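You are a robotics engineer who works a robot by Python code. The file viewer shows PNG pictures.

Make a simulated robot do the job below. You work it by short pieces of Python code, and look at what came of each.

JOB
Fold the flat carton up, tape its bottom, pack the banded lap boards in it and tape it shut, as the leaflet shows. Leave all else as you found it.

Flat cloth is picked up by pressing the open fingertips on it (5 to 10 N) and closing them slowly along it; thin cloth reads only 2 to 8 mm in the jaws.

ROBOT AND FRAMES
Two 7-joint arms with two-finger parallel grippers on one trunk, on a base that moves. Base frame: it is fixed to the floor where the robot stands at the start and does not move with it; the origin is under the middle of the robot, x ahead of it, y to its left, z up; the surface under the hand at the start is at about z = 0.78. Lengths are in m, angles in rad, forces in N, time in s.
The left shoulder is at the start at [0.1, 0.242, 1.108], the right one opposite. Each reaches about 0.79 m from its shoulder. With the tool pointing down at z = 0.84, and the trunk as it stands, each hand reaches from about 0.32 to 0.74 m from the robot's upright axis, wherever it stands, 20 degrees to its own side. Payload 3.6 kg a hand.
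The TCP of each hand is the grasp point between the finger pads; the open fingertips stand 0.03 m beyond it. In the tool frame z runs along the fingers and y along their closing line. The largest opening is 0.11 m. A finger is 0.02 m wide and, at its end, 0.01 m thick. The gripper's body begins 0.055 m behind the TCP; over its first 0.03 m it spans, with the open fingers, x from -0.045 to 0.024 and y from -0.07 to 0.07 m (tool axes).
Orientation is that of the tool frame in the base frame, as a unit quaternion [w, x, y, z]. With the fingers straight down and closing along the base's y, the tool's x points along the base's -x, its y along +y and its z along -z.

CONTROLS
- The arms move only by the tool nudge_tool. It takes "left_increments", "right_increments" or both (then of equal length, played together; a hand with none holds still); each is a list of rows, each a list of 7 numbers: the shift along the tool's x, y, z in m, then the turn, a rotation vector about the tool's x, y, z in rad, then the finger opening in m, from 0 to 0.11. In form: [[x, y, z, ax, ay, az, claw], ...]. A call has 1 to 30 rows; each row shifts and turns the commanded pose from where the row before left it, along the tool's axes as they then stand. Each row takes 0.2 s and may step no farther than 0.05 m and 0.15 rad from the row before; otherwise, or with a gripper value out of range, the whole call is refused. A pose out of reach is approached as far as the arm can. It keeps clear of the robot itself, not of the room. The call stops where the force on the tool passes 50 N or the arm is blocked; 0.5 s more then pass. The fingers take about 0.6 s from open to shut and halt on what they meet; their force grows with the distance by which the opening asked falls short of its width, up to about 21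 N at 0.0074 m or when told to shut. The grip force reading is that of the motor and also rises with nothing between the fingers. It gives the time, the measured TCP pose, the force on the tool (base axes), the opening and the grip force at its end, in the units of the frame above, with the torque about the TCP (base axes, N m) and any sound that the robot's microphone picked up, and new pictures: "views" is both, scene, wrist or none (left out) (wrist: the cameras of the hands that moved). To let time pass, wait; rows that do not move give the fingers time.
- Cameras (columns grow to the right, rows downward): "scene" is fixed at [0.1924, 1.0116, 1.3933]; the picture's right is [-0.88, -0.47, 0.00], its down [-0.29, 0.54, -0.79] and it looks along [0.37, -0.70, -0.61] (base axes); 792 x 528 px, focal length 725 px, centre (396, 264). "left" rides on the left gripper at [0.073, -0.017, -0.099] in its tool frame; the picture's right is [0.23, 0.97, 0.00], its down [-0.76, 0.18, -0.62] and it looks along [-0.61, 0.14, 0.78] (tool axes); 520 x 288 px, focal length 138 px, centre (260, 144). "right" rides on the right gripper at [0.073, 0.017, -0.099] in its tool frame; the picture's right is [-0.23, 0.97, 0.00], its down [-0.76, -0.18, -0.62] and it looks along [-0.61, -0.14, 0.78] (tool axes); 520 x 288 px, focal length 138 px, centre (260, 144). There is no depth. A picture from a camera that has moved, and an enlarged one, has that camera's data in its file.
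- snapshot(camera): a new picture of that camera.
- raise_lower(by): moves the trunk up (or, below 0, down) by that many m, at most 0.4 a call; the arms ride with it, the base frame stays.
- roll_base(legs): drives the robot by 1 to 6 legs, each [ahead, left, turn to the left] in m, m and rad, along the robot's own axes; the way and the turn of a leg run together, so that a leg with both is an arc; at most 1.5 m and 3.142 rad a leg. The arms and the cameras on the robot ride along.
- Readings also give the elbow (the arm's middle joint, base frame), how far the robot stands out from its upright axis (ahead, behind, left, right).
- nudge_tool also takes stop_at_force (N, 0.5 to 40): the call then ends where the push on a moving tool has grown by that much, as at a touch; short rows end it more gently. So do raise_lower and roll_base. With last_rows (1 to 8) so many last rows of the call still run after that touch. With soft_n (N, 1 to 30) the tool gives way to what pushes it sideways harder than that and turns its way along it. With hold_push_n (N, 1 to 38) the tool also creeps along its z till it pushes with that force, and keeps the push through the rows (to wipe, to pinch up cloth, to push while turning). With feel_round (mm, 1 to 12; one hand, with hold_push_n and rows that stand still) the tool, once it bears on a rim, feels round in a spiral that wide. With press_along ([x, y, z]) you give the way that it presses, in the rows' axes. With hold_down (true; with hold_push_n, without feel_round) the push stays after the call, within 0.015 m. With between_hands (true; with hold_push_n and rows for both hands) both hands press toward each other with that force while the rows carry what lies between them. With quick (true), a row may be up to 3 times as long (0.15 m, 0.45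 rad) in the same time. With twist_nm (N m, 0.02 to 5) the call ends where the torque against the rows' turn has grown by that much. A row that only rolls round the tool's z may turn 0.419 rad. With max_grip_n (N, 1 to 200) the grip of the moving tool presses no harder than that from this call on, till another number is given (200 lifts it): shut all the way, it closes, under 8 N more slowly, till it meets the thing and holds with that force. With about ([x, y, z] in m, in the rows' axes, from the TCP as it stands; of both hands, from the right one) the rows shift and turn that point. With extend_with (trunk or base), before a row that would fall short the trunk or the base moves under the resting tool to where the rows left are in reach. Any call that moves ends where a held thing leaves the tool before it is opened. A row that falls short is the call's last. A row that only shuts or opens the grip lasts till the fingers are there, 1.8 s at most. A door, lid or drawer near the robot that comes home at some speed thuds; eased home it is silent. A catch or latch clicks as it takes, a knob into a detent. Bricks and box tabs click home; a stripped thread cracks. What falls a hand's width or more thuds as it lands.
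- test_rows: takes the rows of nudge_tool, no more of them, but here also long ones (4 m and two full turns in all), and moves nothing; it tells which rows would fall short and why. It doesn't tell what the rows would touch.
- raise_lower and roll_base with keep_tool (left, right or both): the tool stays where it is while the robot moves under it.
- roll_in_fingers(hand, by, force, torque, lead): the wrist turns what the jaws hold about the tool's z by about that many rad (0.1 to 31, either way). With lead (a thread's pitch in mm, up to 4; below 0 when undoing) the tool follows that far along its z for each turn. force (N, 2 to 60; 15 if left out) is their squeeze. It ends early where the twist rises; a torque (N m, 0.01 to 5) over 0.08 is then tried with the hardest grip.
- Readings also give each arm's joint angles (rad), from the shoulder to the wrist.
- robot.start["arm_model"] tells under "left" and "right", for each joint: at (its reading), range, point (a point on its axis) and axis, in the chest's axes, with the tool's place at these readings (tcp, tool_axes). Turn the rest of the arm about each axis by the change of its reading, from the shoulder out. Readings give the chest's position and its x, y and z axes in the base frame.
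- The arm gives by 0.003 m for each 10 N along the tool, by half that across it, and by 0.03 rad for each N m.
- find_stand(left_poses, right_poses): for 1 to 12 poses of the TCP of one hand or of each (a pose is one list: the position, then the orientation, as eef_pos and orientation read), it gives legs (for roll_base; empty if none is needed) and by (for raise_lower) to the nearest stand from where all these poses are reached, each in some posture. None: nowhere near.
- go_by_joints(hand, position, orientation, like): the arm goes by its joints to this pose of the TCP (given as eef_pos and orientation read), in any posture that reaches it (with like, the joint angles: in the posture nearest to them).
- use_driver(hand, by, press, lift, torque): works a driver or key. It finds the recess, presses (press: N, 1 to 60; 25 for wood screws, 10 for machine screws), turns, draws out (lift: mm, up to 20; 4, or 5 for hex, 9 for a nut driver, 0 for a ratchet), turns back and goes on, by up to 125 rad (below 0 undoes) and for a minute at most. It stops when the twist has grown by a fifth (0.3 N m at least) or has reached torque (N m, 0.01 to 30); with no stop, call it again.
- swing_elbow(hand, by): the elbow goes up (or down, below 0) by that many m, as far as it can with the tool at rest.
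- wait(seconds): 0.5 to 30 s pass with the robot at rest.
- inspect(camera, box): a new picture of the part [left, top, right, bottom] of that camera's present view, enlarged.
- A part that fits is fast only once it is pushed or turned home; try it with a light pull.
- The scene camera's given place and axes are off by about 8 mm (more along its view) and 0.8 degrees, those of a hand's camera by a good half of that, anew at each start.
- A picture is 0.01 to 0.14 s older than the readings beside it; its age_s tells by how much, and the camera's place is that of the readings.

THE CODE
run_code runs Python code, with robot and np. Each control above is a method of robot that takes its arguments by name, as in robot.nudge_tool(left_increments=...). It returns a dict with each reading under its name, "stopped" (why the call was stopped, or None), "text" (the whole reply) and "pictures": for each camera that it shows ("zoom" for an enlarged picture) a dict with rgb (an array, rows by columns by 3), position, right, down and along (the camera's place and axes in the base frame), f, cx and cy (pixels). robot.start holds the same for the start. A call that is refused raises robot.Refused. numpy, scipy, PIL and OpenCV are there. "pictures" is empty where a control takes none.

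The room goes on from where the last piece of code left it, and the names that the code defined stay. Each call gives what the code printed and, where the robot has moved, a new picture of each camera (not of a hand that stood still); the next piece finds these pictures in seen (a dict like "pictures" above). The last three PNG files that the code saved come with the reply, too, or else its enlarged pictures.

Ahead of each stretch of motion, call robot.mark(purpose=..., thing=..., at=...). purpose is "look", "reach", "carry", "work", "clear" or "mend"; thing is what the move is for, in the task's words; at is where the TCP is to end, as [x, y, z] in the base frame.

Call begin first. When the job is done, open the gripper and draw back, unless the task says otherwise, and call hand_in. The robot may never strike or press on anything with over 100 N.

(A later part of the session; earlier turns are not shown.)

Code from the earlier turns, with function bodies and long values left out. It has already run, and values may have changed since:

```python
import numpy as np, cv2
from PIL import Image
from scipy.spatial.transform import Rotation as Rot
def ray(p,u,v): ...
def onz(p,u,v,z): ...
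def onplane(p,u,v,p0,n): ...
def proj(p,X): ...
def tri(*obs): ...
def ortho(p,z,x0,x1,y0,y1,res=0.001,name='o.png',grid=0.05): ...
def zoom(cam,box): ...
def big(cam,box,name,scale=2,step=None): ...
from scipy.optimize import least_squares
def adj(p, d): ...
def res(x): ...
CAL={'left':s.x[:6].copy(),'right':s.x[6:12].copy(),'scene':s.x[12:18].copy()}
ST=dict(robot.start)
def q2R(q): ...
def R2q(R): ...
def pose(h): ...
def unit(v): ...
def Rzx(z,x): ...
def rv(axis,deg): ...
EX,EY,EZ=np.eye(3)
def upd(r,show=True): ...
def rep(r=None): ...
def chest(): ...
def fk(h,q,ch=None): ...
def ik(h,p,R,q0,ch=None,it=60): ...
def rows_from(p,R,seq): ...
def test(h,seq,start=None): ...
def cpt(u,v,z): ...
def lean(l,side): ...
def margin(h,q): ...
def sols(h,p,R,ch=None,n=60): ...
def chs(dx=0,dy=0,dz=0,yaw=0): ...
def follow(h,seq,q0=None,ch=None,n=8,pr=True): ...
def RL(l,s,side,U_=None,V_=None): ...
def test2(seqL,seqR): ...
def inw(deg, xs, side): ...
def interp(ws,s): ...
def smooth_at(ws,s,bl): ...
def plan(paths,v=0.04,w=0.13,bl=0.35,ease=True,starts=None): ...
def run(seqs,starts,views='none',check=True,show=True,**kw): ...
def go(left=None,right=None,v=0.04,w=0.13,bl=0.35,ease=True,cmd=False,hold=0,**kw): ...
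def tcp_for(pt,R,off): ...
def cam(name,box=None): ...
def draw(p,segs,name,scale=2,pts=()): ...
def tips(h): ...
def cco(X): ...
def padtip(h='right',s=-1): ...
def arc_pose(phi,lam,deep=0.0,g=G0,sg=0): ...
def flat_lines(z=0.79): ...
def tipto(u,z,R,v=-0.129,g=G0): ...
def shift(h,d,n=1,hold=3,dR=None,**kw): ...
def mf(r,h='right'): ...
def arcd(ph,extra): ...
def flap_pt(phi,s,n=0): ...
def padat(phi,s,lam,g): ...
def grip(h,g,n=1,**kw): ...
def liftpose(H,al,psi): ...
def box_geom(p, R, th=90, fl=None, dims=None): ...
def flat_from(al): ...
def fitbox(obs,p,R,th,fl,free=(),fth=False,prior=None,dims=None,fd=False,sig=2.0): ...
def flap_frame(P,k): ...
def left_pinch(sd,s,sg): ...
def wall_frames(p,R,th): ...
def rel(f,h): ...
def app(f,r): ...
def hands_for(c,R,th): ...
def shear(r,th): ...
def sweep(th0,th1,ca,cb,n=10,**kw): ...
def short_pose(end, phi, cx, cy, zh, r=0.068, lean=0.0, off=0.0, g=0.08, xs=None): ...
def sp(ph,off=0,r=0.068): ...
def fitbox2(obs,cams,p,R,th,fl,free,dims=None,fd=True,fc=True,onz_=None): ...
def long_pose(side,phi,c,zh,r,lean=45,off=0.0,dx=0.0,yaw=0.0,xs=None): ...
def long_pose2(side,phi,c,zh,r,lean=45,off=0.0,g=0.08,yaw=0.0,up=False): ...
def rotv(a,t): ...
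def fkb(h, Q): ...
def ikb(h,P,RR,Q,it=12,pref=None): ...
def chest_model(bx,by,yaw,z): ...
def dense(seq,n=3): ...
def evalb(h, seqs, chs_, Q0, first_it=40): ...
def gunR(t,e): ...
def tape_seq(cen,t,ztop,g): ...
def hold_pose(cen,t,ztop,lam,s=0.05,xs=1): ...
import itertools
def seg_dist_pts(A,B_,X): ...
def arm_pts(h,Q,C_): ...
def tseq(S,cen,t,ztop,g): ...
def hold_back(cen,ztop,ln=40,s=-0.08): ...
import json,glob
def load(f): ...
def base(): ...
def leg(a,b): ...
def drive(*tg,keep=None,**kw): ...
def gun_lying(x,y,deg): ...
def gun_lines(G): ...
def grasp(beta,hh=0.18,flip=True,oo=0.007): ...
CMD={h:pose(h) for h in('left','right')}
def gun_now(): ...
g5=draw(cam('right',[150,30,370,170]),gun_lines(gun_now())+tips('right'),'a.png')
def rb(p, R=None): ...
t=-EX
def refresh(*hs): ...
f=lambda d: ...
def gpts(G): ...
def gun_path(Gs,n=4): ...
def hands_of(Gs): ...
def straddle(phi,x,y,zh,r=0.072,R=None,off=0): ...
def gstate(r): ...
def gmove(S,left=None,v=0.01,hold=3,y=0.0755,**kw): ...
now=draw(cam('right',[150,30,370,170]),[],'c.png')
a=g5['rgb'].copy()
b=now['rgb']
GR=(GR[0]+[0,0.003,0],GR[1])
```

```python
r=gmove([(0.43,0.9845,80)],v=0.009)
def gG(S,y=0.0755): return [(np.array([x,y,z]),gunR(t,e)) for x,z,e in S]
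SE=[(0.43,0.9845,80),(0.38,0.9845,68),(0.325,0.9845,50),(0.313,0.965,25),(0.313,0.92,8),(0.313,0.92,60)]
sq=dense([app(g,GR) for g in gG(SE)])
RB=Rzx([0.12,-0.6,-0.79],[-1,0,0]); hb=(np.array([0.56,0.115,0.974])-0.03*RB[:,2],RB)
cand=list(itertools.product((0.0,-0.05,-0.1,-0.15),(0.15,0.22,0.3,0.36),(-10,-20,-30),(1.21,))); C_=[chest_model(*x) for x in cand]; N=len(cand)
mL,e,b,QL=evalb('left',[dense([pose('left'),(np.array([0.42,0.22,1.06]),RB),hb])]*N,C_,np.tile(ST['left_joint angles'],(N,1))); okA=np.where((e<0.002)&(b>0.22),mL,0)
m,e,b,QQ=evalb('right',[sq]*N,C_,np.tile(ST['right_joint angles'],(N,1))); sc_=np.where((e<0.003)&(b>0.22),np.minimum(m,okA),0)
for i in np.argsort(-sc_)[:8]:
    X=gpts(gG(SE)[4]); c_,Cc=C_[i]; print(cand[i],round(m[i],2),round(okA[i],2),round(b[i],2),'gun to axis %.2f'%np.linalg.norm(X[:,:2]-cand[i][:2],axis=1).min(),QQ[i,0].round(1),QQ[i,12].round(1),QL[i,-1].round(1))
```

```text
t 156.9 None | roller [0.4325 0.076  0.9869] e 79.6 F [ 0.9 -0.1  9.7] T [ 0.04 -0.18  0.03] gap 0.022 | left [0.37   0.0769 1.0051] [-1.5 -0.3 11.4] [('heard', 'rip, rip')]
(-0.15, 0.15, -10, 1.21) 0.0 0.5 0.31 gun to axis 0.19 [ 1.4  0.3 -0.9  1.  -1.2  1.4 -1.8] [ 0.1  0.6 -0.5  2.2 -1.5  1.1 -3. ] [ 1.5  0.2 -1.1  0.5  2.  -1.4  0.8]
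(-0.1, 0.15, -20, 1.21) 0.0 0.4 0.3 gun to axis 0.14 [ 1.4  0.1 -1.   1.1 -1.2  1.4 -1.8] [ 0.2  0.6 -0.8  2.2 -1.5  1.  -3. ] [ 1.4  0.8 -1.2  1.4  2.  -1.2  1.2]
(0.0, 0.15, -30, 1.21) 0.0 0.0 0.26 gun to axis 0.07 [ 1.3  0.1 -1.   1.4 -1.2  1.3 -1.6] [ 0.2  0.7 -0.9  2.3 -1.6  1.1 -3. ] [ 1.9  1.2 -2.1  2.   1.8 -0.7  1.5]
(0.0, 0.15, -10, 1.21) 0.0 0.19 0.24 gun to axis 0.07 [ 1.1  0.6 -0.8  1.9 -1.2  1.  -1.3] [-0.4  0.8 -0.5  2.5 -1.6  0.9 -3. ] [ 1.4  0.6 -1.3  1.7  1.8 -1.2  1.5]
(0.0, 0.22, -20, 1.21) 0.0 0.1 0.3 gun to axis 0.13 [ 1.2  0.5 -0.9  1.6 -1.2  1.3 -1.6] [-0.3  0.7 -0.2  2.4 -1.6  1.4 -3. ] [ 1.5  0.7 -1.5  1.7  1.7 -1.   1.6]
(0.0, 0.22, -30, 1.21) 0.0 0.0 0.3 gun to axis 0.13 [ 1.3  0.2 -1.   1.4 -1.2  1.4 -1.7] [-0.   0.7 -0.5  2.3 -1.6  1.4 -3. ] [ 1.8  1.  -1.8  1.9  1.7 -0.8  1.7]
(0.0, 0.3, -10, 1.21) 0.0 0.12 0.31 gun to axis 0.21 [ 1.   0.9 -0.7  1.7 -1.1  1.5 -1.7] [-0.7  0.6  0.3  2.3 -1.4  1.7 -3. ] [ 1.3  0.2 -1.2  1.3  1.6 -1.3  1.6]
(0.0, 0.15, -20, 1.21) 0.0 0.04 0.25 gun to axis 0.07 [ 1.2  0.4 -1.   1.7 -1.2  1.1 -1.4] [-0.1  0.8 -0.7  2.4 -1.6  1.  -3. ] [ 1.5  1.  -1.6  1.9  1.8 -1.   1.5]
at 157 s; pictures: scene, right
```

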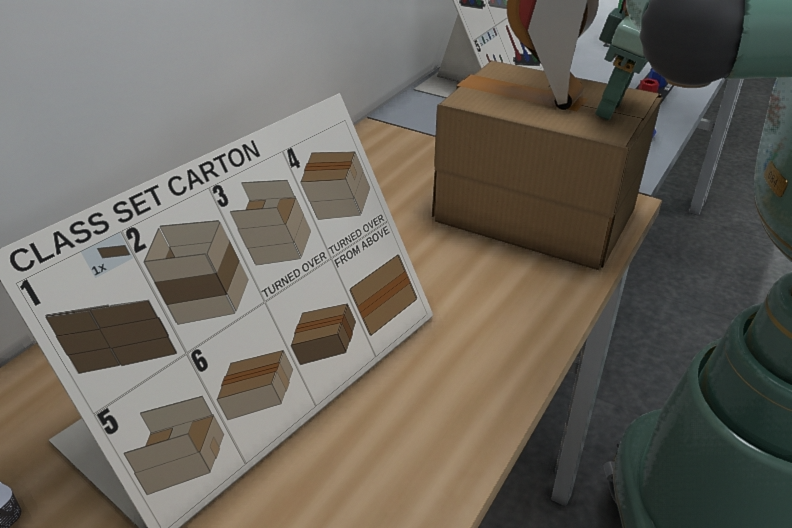

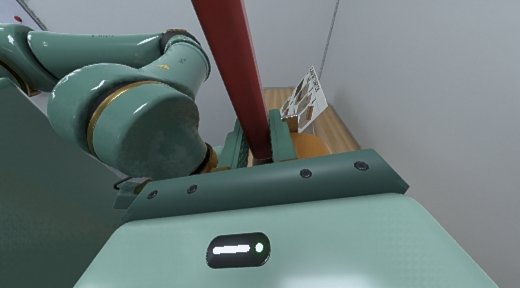

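```python
for emin in(15,25):
    SE=[(0.43,0.9845,80),(0.38,0.9845,68),(0.325,0.9845,50),(0.313,0.965,emin+10),(0.313,0.92,emin),(0.313,0.92,60)]
    sq=dense([app(g,GR) for g in gG(SE)])
    cand=list(itertools.product((-0.04,-0.08,-0.12,-0.16),(0.1,0.16,0.22,0.28),(0,-10,-20),(1.21,))); C_=[chest_model(*x) for x in cand]; N=len(cand)
    mL,e,b,QL=evalb('left',[dense([pose('left'),(np.array([0.42,0.22,1.06]),RB),hb])]*N,C_,np.tile(ST['left_joint angles'],(N,1))); okA=np.where((e<0.002)&(b>0.22),mL,0)
    m,e,b,QQ=evalb('right',[sq]*N,C_,np.tile(ST['right_joint angles'],(N,1))); X=gpts(gG(SE)[4]); da=np.array([np.linalg.norm(X[:,:2]-x[:2],axis=1).min() for x in cand])
    sc_=np.where((e<0.003)&(b>0.22)&(da>0.19),np.minimum(m+0.01,okA),0)
    for i in np.argsort(-sc_)[:5]: print(emin,cand[i],round(m[i],2),round(okA[i],2),round(b[i],2),'gun to axis %.2f'%da[i],QQ[i,0].round(1),QQ[i,12].round(1),QL[i,-1].round(1))
```

```text
15 (-0.16, 0.1, -10, 1.21) 0.24 0.48 0.32 gun to axis 0.20 [ 1.4  0.1 -0.9  0.9 -1.2  1.4 -1.8] [ 0.5  0.7 -1.   2.2 -1.4  0.7 -2.7] [ 1.5  0.3 -1.1  0.5  2.1 -1.5  0.8]
15 (-0.12, 0.22, -20, 1.21) 0.05 0.55 0.34 gun to axis 0.21 [ 1.5  0.1 -1.   0.8 -1.2  1.7 -2. ] [ 0.3  0.7 -0.6  2.1 -1.4  1.2 -3. ] [ 1.4  0.5 -1.2  1.1  1.9 -1.3  1.2]
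15 (-0.12, 0.22, -10, 1.21) 0.03 0.4 0.33 gun to axis 0.21 [ 1.3  0.5 -0.9  1.2 -1.2  1.5 -1.8] [-0.1  0.7 -0.2  2.2 -1.4  1.3 -3. ] [ 1.4  0.1 -1.1  0.7  1.9 -1.4  1. ]
15 (-0.04, 0.1, 0, 1.21) 0.0 0.46 0.23 gun to axis 0.08 [ 1.1  0.7 -0.8  1.9 -1.3  0.9 -1.2] [ 0.5  1.1 -1.5  2.5 -2.3 -0.1 -1.7] [ 1.3  0.4 -1.2  1.3  1.9 -1.4  1.2]
15 (-0.04, 0.16, -10, 1.21) 0.0 0.35 0.27 gun to axis 0.11 [ 1.2  0.5 -0.9  1.7 -1.2  1.2 -1.5] [-0.1  0.9 -0.6  2.5 -1.4  0.8 -2.9] [ 1.3  0.5 -1.2  1.4  1.9 -1.3  1.3]
25 (-0.12, 0.16, -20, 1.21) 0.3 0.49 0.34 gun to axis 0.19 [ 1.4  0.1 -1.   0.9 -1.2  1.5 -1.9] [ 0.6  0.7 -0.9  2.2 -1.4  0.9 -2.5] [ 1.4  0.7 -1.2  1.2  2.  -1.3  1.1]
25 (-0.12, 0.22, -20, 1.21) 0.3 0.55 0.36 gun to axis 0.22 [ 1.5  0.1 -1.   0.8 -1.2  1.7 -2. ] [ 0.5  0.8 -0.7  2.1 -1.2  1.1 -2.7] [ 1.4  0.5 -1.2  1.1  1.9 -1.3  1.2]
25 (-0.16, 0.1, -10, 1.21) 0.28 0.48 0.34 gun to axis 0.22 [ 1.4  0.1 -0.9  0.9 -1.2  1.4 -1.8] [ 0.6  0.7 -1.   2.2 -1.4  0.7 -2.3] [ 1.5  0.3 -1.1  0.5  2.1 -1.5  0.8]
25 (-0.08, 0.22, -20, 1.21) 0.2 0.39 0.35 gun to axis 0.19 [ 1.4  0.3 -0.9  1.2 -1.2  1.5 -1.8] [ 0.4  0.9 -0.7  2.3 -1.2  1.1 -2.7] [ 1.4  0.6 -1.2  1.3  1.8 -1.2  1.4]
25 (-0.12, 0.22, -10, 1.21) 0.19 0.4 0.36 gun to axis 0.22 [ 1.3  0.5 -0.9  1.2 -1.2  1.5 -1.8] [ 0.2  0.9 -0.5  2.3 -1.2  1.  -2.7] [ 1.4  0.1 -1.1  0.7  1.9 -1.4  1. ]
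at 157 s; pictures: none, as the robot has not moved
```

```python
r=drive((-0.135,0.17,-17),keep='both'); gstate(r)
zs=draw(cam('scene',[425,20,685,200]),gun_lines(gun_now()),'a.png',1.3)
```

```text
t 163.8 stopped: None
  left [0.3703 0.0745 1.004 ] z [ 0.213 -0.    -0.977] x [-0.977  0.004 -0.213] F [3.0, -0.1, 12.1] T [0.02, -0.02, 0.0] gap 0.0342 0.1 q [ 1.68  0.34 -1.61  1.64  1.92 -1.86  2.21]
  right [0.4293 0.0662 1.174 ] z [ 0.034  0.995 -0.095] x [-0.172  0.1    0.98 ] F [0.9, -0.2, 4.6] T [0.04, -0.06, -0.02] gap 0.022 21.1 q [ 1.43  0.09 -0.94  0.83 -1.24  1.55 -1.94]
  * left_still pressing with 12
  * stops so far 1
base [-0.1396  0.1725] -17.9
t 163.8 None | roller [0.4299 0.0749 0.9845] e 79.9 F [ 0.9 -0.2  8.8] T [ 0.07 -0.17 -0.02] gap 0.022 | left [0.3703 0.0745 1.004 ] [ 3.  -0.1 12.1] []
at 164 s; pictures: scene, a.png
```

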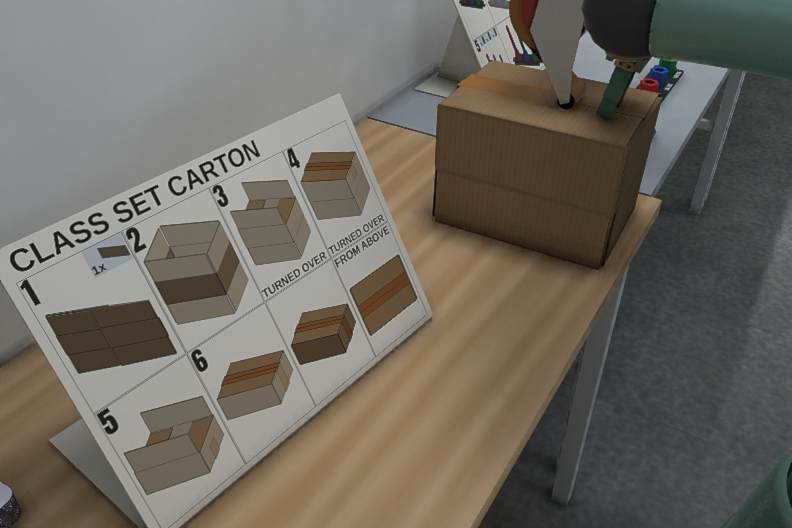

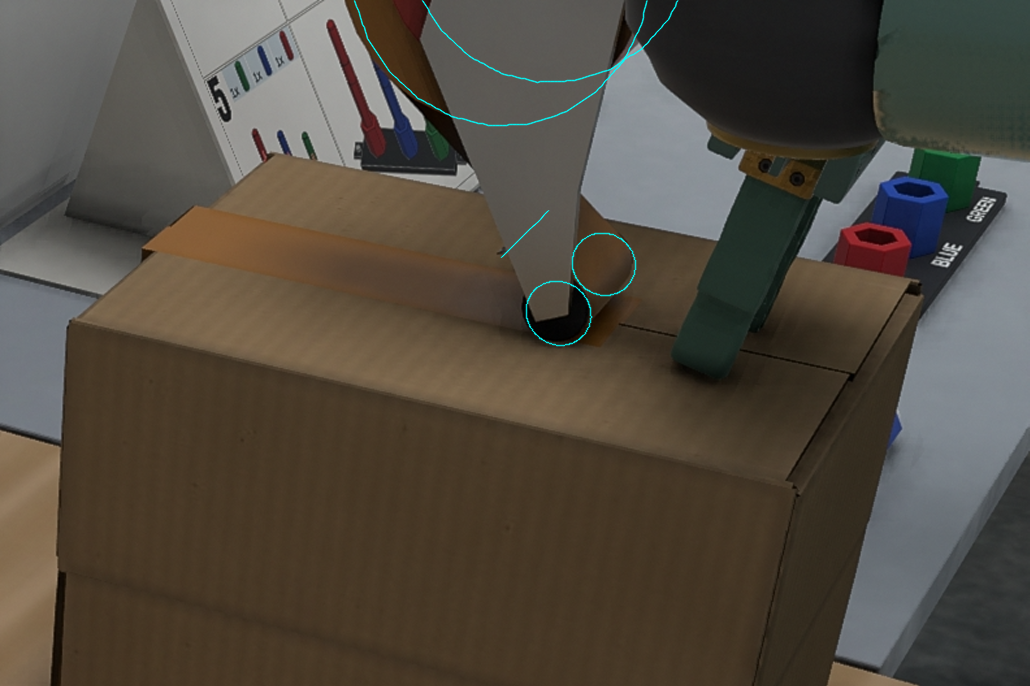

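```python
CMD['left']=pose('left'); pl,Rl=CMD['left']
def low_pt(R,g):  # lowest point of the fingertips, from the TCP
    c_=[R@np.array([sx*0.006,sy*(g/2+0.01),0.026]) for sx in(1,-1) for sy in(1,-1)]; k=min(c_,key=lambda a:a[2]); return k+R[:,2]*0.003-EZ*0.001
hbp=np.array([0.565,0.125,0.9745])-low_pt(RB,0.0)
robot.mark(purpose='work',thing='carton (hold it down behind the gun)',at=list(map(float,hbp)))
r=go(left=[(pl+[-0.004,0,0.03],Rl,0.03),(np.array([0.38,0.20,1.06]),interp([(pl,Rl,0),(pl,RB,0)],0.6)[1],0.01),(np.array([0.52,0.22,1.05]),RB,0.0),(hbp+[0,0.005,0.025],RB,0),(hbp+[0,0,0.004],RB,0)],cmd=True,v=0.03,hold=3)
gstate(r)
zs=draw(cam('scene',[425,20,685,200]),[],'a.png',1.3)
```

```text
t 167.5 stopped: None
  left [0.5679 0.1358 1.0042] z [ 0.112 -0.602 -0.791] x [-0.994 -0.068 -0.089] F [-1.0, 0.3, 0.4] T [-0.02, 0.06, 0.03] gap 0.0003 16.5 q [ 1.43  0.48 -1.16  0.91  2.04 -1.35  1.02]
  right [0.4294 0.0667 1.1756] z [ 0.032  0.995 -0.097] x [-0.168  0.102  0.981] F [-0.1, -0.2, -1.0] T [-0.03, 0.11, 0.01] gap 0.022 21.2 q [ 1.43  0.09 -0.94  0.83 -1.24  1.55 -1.93]
  * left_mean force [-0.4, 0.4, 0.59]
  * right_mean force [-0.03, -0.36, -1.38]
  * left joints allow a turn about the tool's z of [4.014, -2.094]
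  * stops so far 1
   err left [ 0.4  0.9 -4.8] mm [-0.1  0.4 -0.3] deg; rows 18
t 167.5 None | roller [0.4292 0.075  0.9861] e 80.1 F [-0.  -0.4  2.8] T [ 0.   -0.    0.01] gap 0.022 | left [0.5679 0.1358 1.0042] [-0.4  0.4  0.6] []
at 168 s; pictures: scene, left, a.png
```

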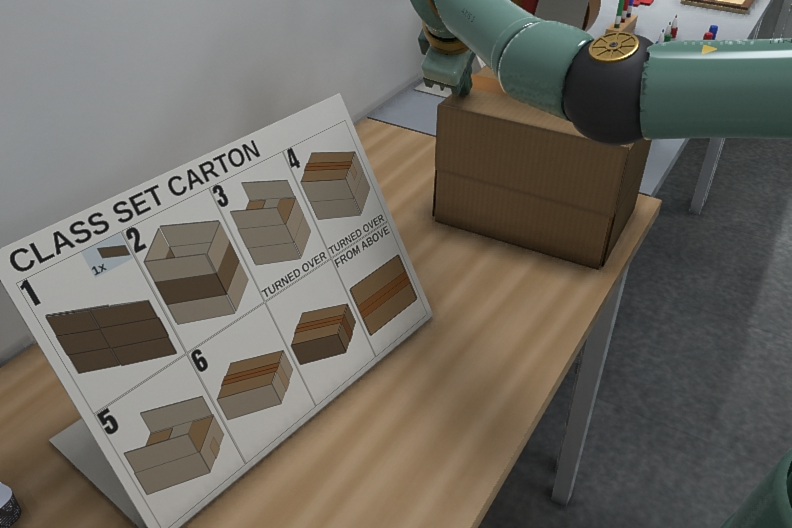

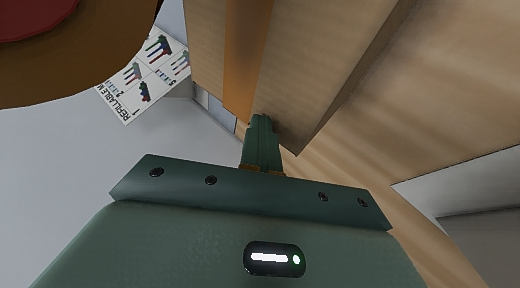

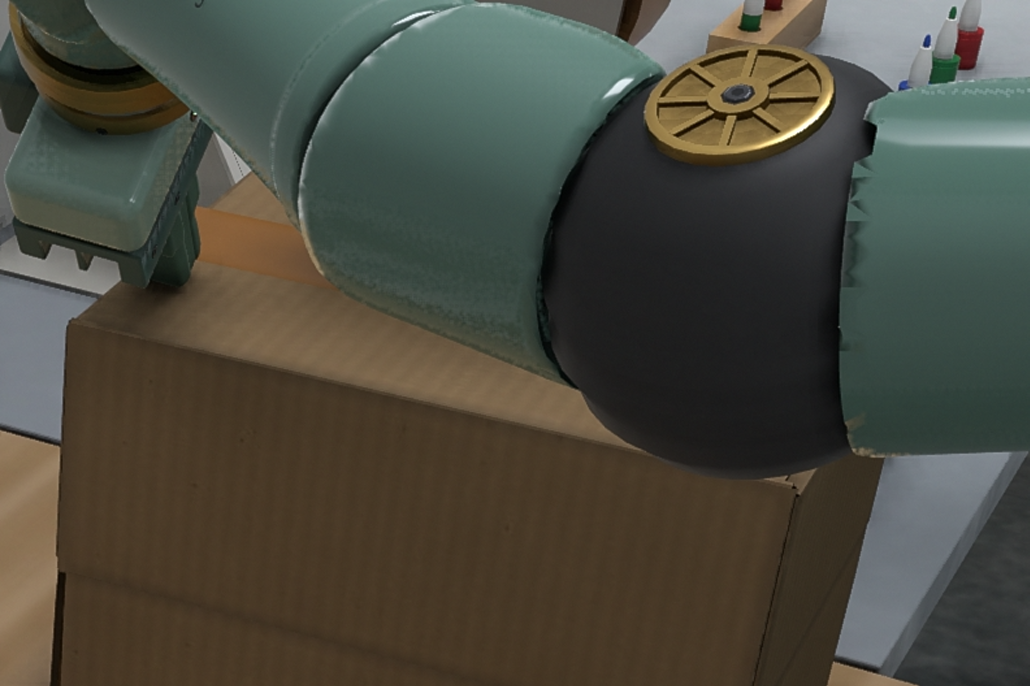

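```python
r=shift('left',[0,0,-0.0035],n=2,hold=2,show=False); gstate(r)
robot.mark(purpose='work',thing='tape (roll it along the bottom seam and down the near wall)',at=list(map(float,app(gG([(0.313,0.92,22)])[0],GR)[0])))
r=gmove([(0.428,0.9825,80),(0.385,0.9825,74),(0.338,0.9825,62)],v=0.009)
zl=draw(cam('left'),gun_lines(gun_now()),'b.png')
```

```text
t 168.4 None | roller [0.4293 0.075  0.9861] e 80.0 F [-0.2  0.1  2.2] T [ 0.   -0.02 -0.02] gap 0.022 | left [0.5662 0.1352 1.0031] [0.4 1.6 5.5] []
t 172.9 None | roller [0.3418 0.0766 0.9859] e 61.0 F [0.3 0.  6.5] T [ 0.04 -0.53  0.  ] gap 0.022 | left [0.5661 0.135  1.0033] [0.8 1.  4.7] [('heard', 'rip, rip')]
at 173 s; pictures: scene, right, b.png
```

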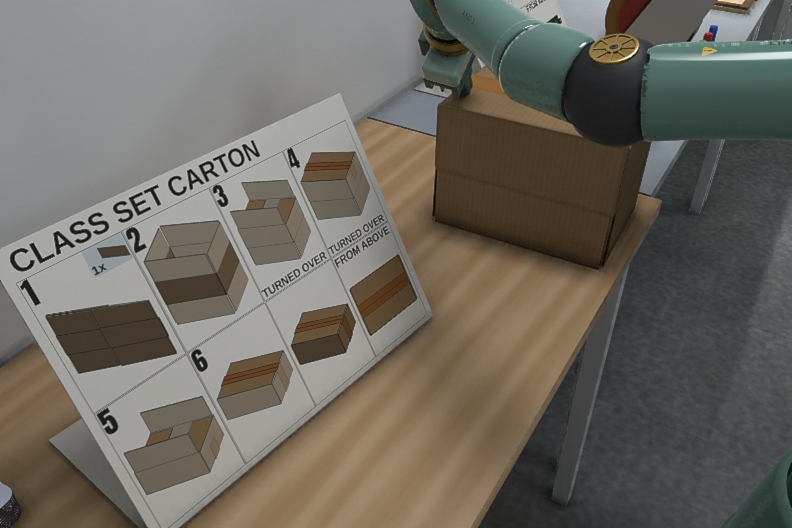

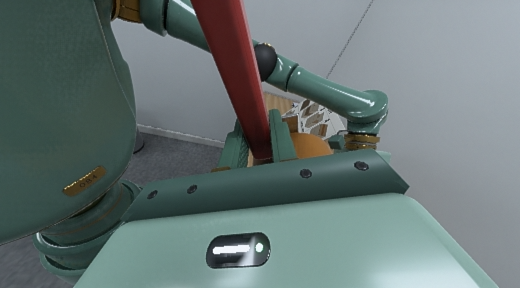

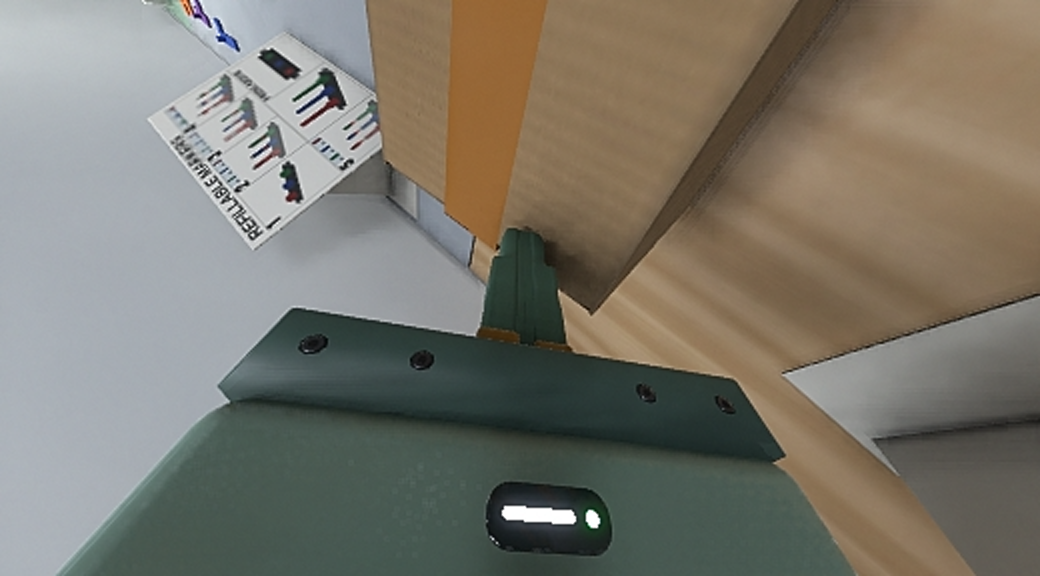

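```python
print(ST['left_elbow'])
robot.mark(purpose='look',thing='tape at the near end wall',at=[0.566,0.135,1.003])
r=upd(robot.swing_elbow(hand='left',by=0.12),False); print(ST['left_elbow']); gstate(r)
zs=draw(cam('scene',[540,20,740,200]),gun_lines(gun_now()),'a.png',1.3)
```

```text
[0.3052, 0.4132, 1.1421]
[0.3095, 0.4042, 1.2295]
t 174.4 None | roller [0.3417 0.0774 0.986 ] e 61.1 F [1.  0.4 7.8] T [ 0.04 -0.54  0.03] gap 0.022 | left [0.5667 0.1349 1.0033] [3.4 0.6 5.1] []
at 174 s; pictures: scene, a.png
```

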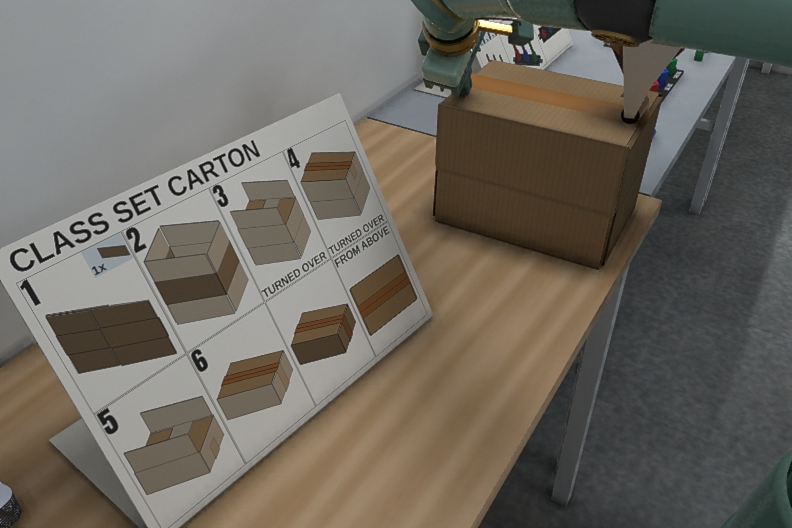

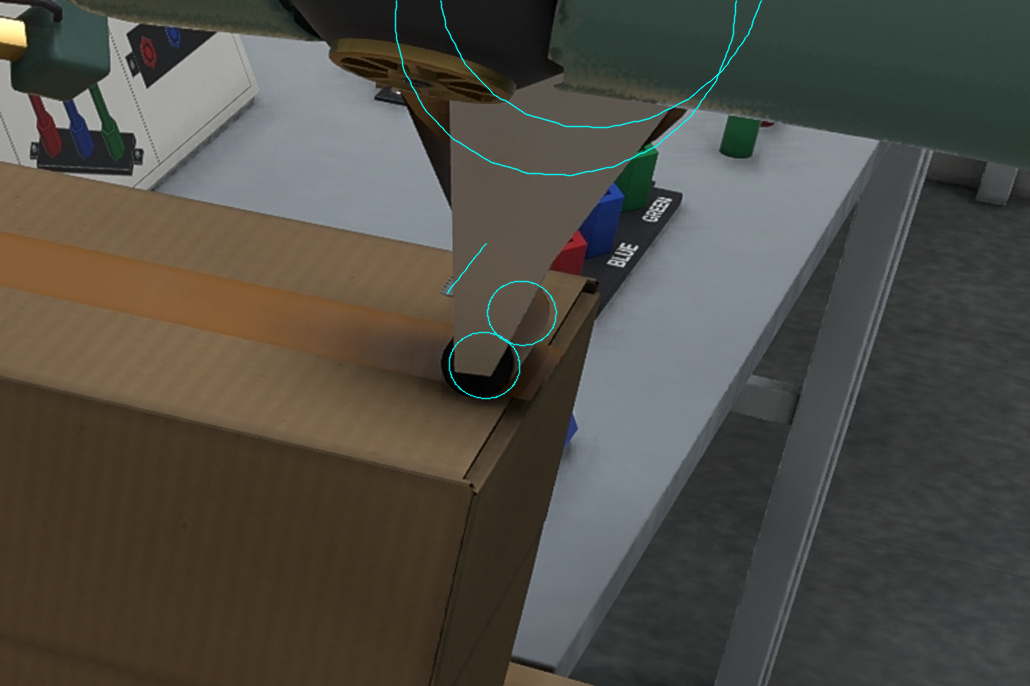

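```python
print(onplane(zs,476,492,[0,0.167,0],EY),onplane(zs,599,292,[0,-0.017,0],EY))
xw=0.3235
S=[(0.329,0.9835,56),(0.3195,0.982,48),(0.3135,0.975,40),(0.3125,0.965,33),(0.3125,0.945,27),(0.3125,0.918,25)]
r=gmove(S,v=0.007)
zs=draw(cam('scene',[560,40,740,220]),gun_lines(gun_now()),'a.png',1.3)
zs=draw(cam('scene',[595,85,695,185]),[],'b.png',1.3)
```

```text
[0.3254 0.167  0.9719] [ 0.3262 -0.017   0.9704]
t 181.6 None | roller [0.3105 0.0769 0.9161] e 25.7 F [-2.2 -0.   0.2] T [-0.03  0.22 -0.01] gap 0.0221 | left [0.5666 0.1349 1.0031] [2.  0.6 5. ] []
at 182 s; pictures: scene, right, a.png, b.png
```

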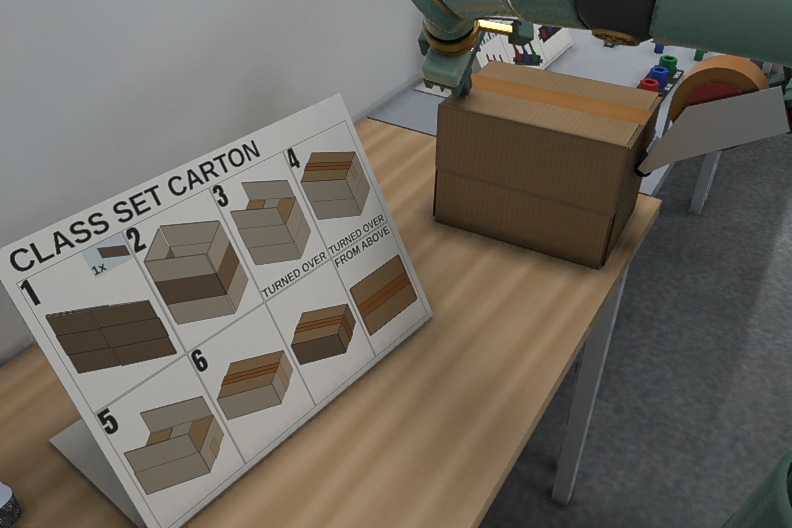

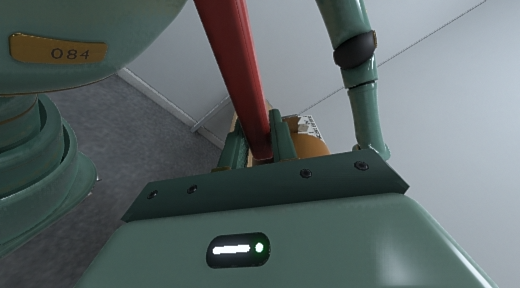

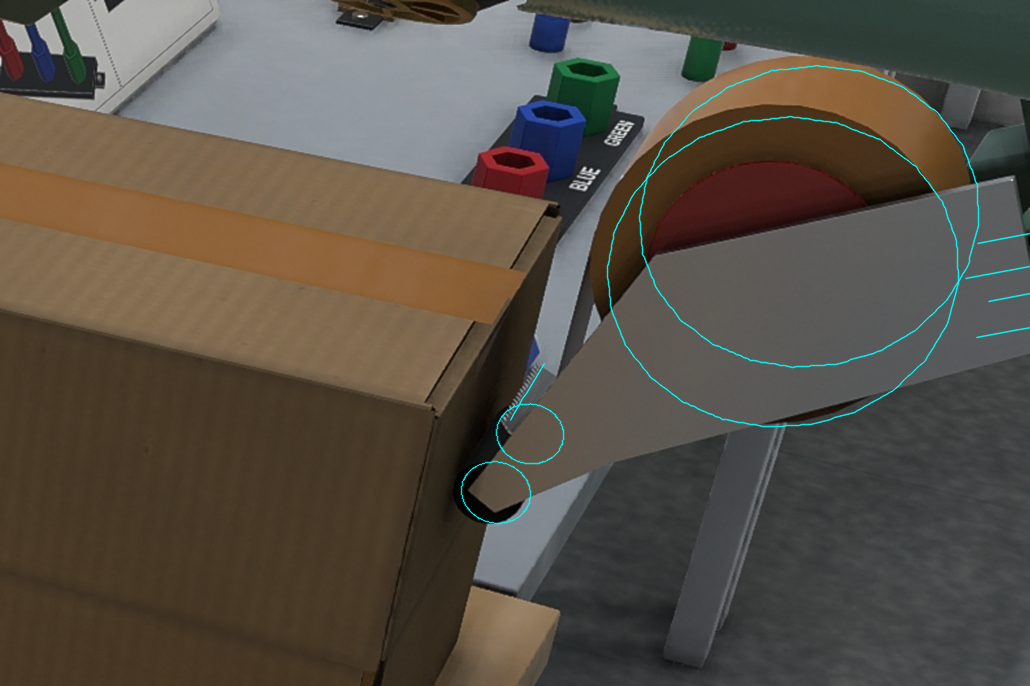

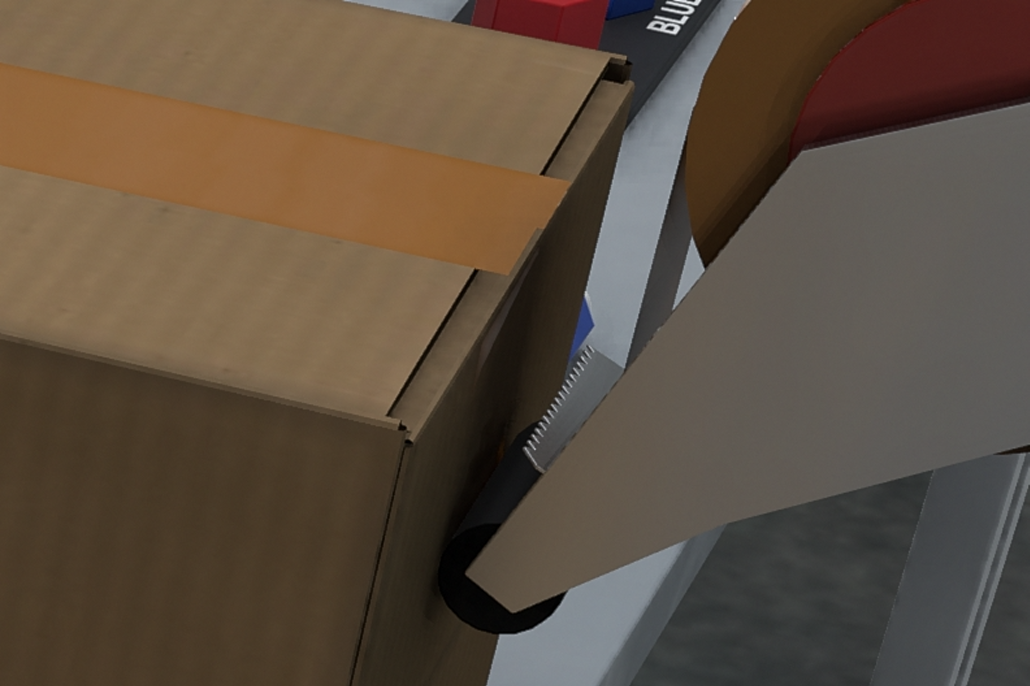

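```python
fsr=sorted(glob.glob('pics/*_right.json'),key=lambda f:int(f.split('/')[1].split('_')[0]))
pics=[adj(load(f),CAL['right']) for f in fsr[-4:]]
for f,p in zip(fsr[-4:],pics): print(f,p['position'])
pa=[p for p in pics if abs(p['position'][2]-pics[-1]['position'][2])>0.05][-1]
X=tri((pa,83,181),(pics[-1],60,49)); print('chest plate',X,'from axis',np.linalg.norm(X[0][:2]-base()[:2])); print(ST['right_joint angles'],ST['chest position'])
for e_ in(10,5,0):
    Gs=gG([(0.308,0.95,15),(0.312,0.962,e_),(0.318,0.962,e_),(0.318,0.92,e_)]); test('right',hands_of(Gs)); Xg=gpts(Gs[-1]); print(e_,Xg[Xg[:,0].argmin()],np.linalg.norm(Xg[:,:2]-base()[:2],axis=1).min())
zr=draw(cam('right'),gun_lines(Gs[-1]),'b.png')
```

```text
pics/293_right.json [ 0.4273 -0.0242  1.2604]
pics/298_right.json [ 0.2496 -0.0229  1.2444]
pics/301_right.json [ 0.2492 -0.023   1.2445]
pics/308_right.json [ 0.0862 -0.0204  1.0757]
chest plate (array([-0.002 ,  0.1342,  0.9263]), [0.001979921521899204, 0.0019799215218990565]) from axis 0.14286775962861145
[0.506, 0.688, -0.81, 2.15, -1.354, 0.96, -2.559] [-0.0935, 0.1592, 1.2143]
right every row is in reach
10 [0.0382 0.0605 0.9917] 0.19579398610518672
right right hand would fall short: row 4 (row 4: joint 7 at its end (1 is at the shoulder); short by 0.037 m and 0.017 rad; another posture of the arm reaches the last pose; with extend_with the robot looks for a place from which the rows are in reach)
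5 [0.033  0.0605 0.967 ] 0.1911004179326337
right right hand would fall short: row 2, 3, 4 (row 2: joint 7 at its end (1 is at the shoulder); short by 0.013 m and 0.087 rad; another posture of the arm reaches the last pose; with extend_with the robot looks for a place from which the rows are in reach)
0 [0.03   0.0605 0.942 ] 0.18838301409628208
at 182 s; pictures: scene, b.png
```

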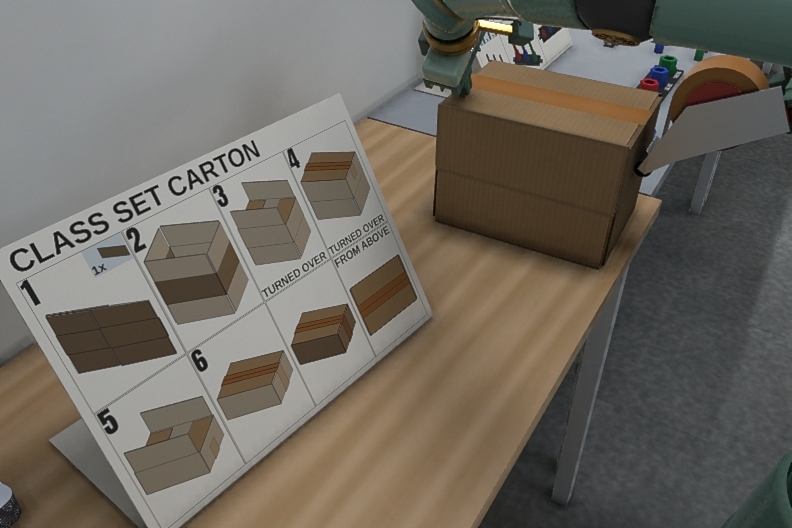

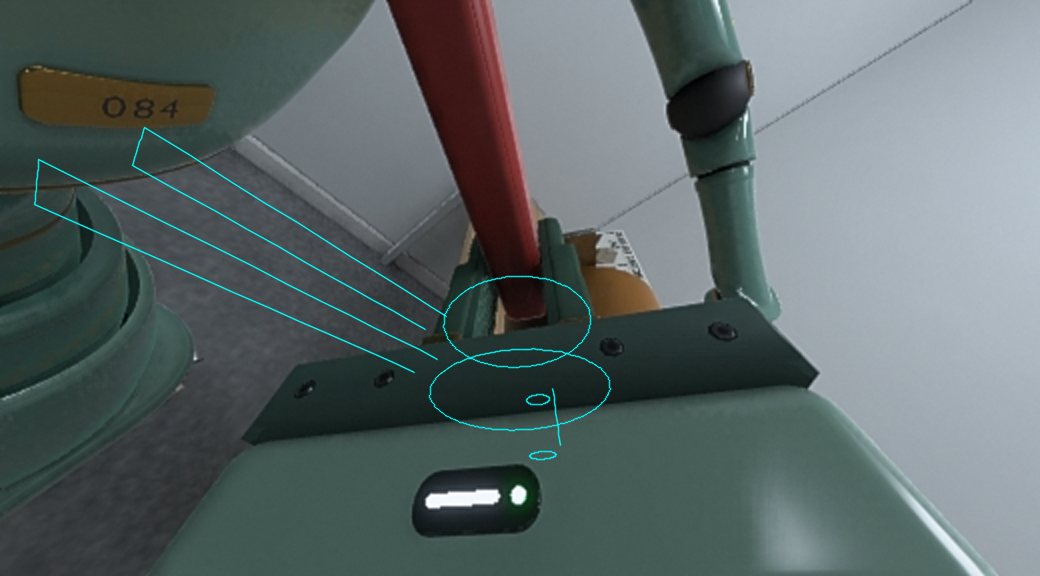

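```python
robot.mark(purpose='mend',thing='tape (press its end down the near wall)',at=list(map(float,app(gG([(0.318,0.92,8)])[0],GR)[0])))
pl,Rl=CMD['left']
r=gmove([(0.306,0.925,23),(0.305,0.945,15),(0.307,0.96,8),(0.3115,0.962,8)],left=[(pl+[0,0,0.008],Rl,0),(pl+[0.002,-0.028,0.008],Rl,0),(pl+[0.002,-0.032,0.002],Rl,0),(pl+[0.002,-0.032,-0.004],Rl,0)],v=0.008)
r=gmove([(0.3165,0.962,8)],v=0.003)
zs=draw(cam('scene',[595,85,695,185]),[],'b.png',1.3)
```

```text
t 183.9 None | roller [0.3122 0.074  0.9589] e 8.8 F [ 6.4 -1.9  1.3] T [ 0.09  0.37 -0.03] gap 0.0299 | left [0.57   0.1045 1.0021] [ 1.6  1.  10.1] []
t 185.0 None | roller [0.3155 0.0763 0.9619] e 8.1 F [0.  0.2 0.1] T [ 0.04  0.05 -0.05] gap 0.0295 | left [0.57   0.1045 1.0022] [2.  1.  9.7] []
at 185 s; pictures: scene, right, left, b.png
```

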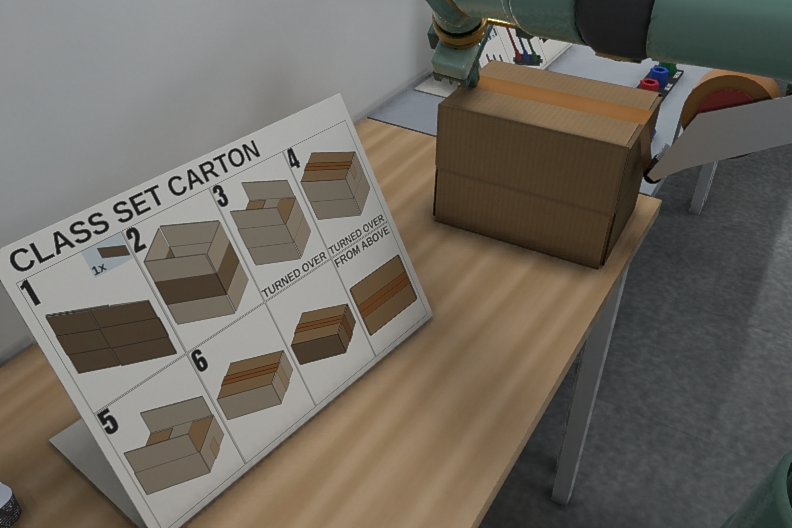

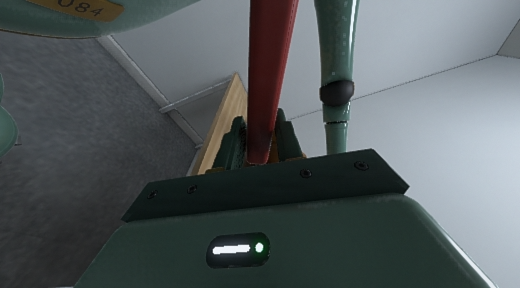

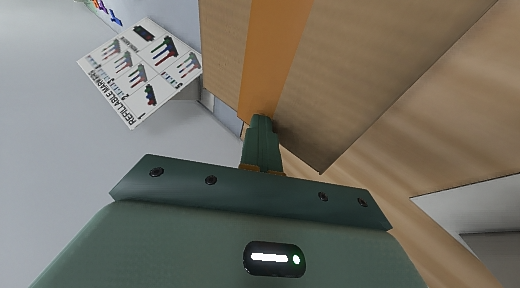

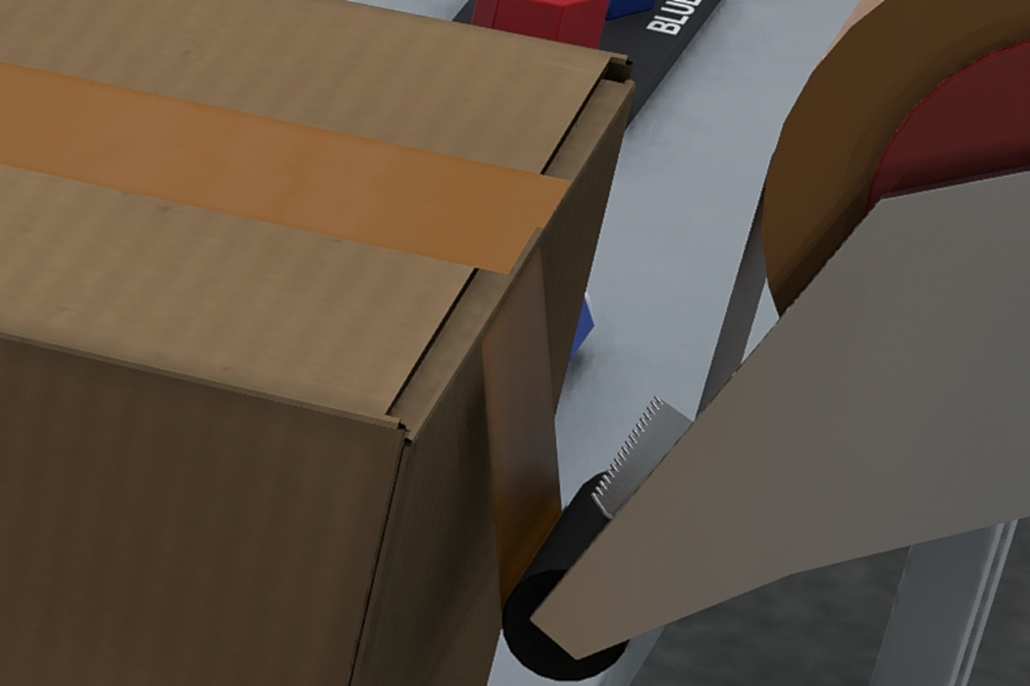

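```python
def gun_rot(dal,dh=0,dk=0):
    p,R=gun_now(); c_=pose('right')[0]; Q=Rot.from_rotvec(-R[:,2]*np.radians(dal)).as_matrix()
    return c_+Q@(p-c_)+Q@R@np.array([dk,dh,0]),Q@R
Gt=gun_rot(15); print(np.degrees(np.arctan2(Gt[1][2,1],Gt[1][:,1]@t)))
zs=draw(cam('scene',[600,40,792,220]),gun_lines(gun_rot(-15)),'a.png',1.3)
zr=draw(cam('right',[150,0,370,170]),gun_lines(gun_rot(-15)),'b.png')
```

```text
23.05426681825755
at 185 s; pictures: a.png, b.png
```

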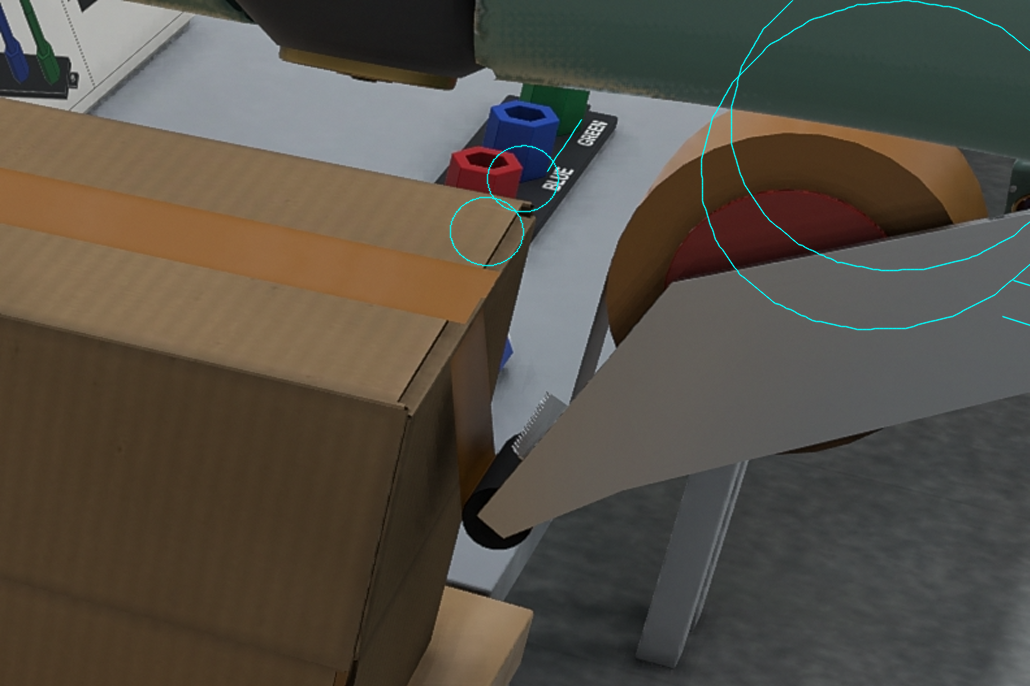

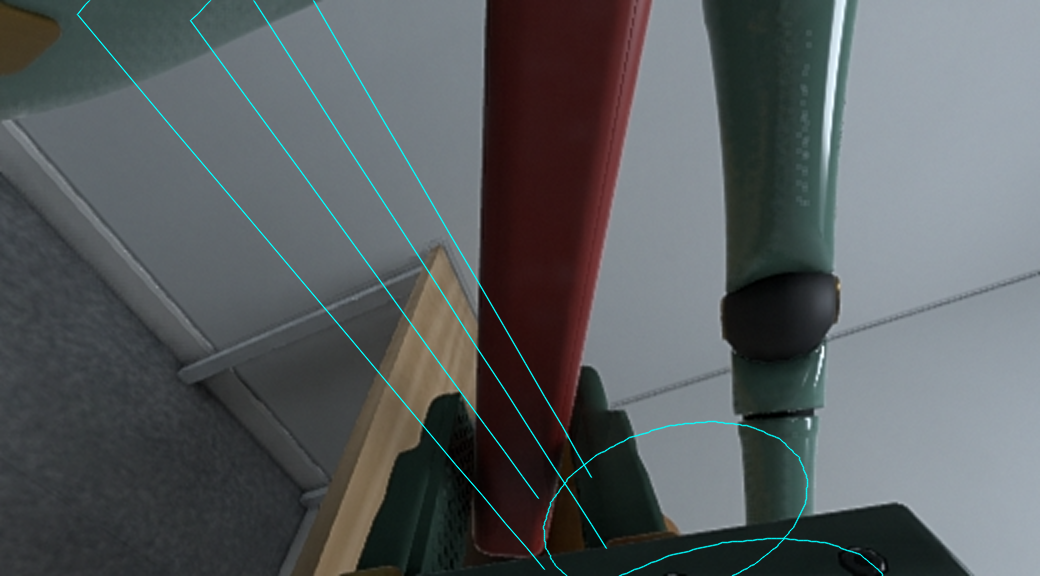

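```python
def resg(x):
    G_=gun_rot(x[0],x[1],x[2]); P=lambda k,h,o: proj(zs,G_[0]+G_[1]@np.array([k,h,o+x[3]]))
    return np.r_[P(0,0,-0.025)-[498,518],P(0.0257,0.0113,-0.025)-[514,452],P(0.0257,0.0113,0.025)-[549,393],x[1]/0.002,x[2]/0.001,x[3]/0.002]
s=least_squares(resg,[15,0,0,0]); print(s.x,s.fun.round(1)); Gt=gun_rot(*s.x[:3]); print(Gt[0],np.degrees(np.arctan2(Gt[1][2,1],Gt[1][:,1]@t)),gpts(Gt)[gpts(Gt)[:,0].argmin()])
z=draw(cam('scene',[600,40,792,220]),gun_lines(Gt),'a.png',1.3)
zr=draw(cam('right',[150,0,370,170]),gun_lines(Gt),'b.png')
```

```text
[16.6603 -0.008  -0.0006 -0.0022] [ 0.4  3.5  0.7 -2.1 -0.5 -1.7 -4.  -0.6 -1.1]
[0.2981 0.0764 0.9088] 24.714708002496767 [0.0455 0.065  1.0492]
at 185 s; pictures: a.png, b.png
```

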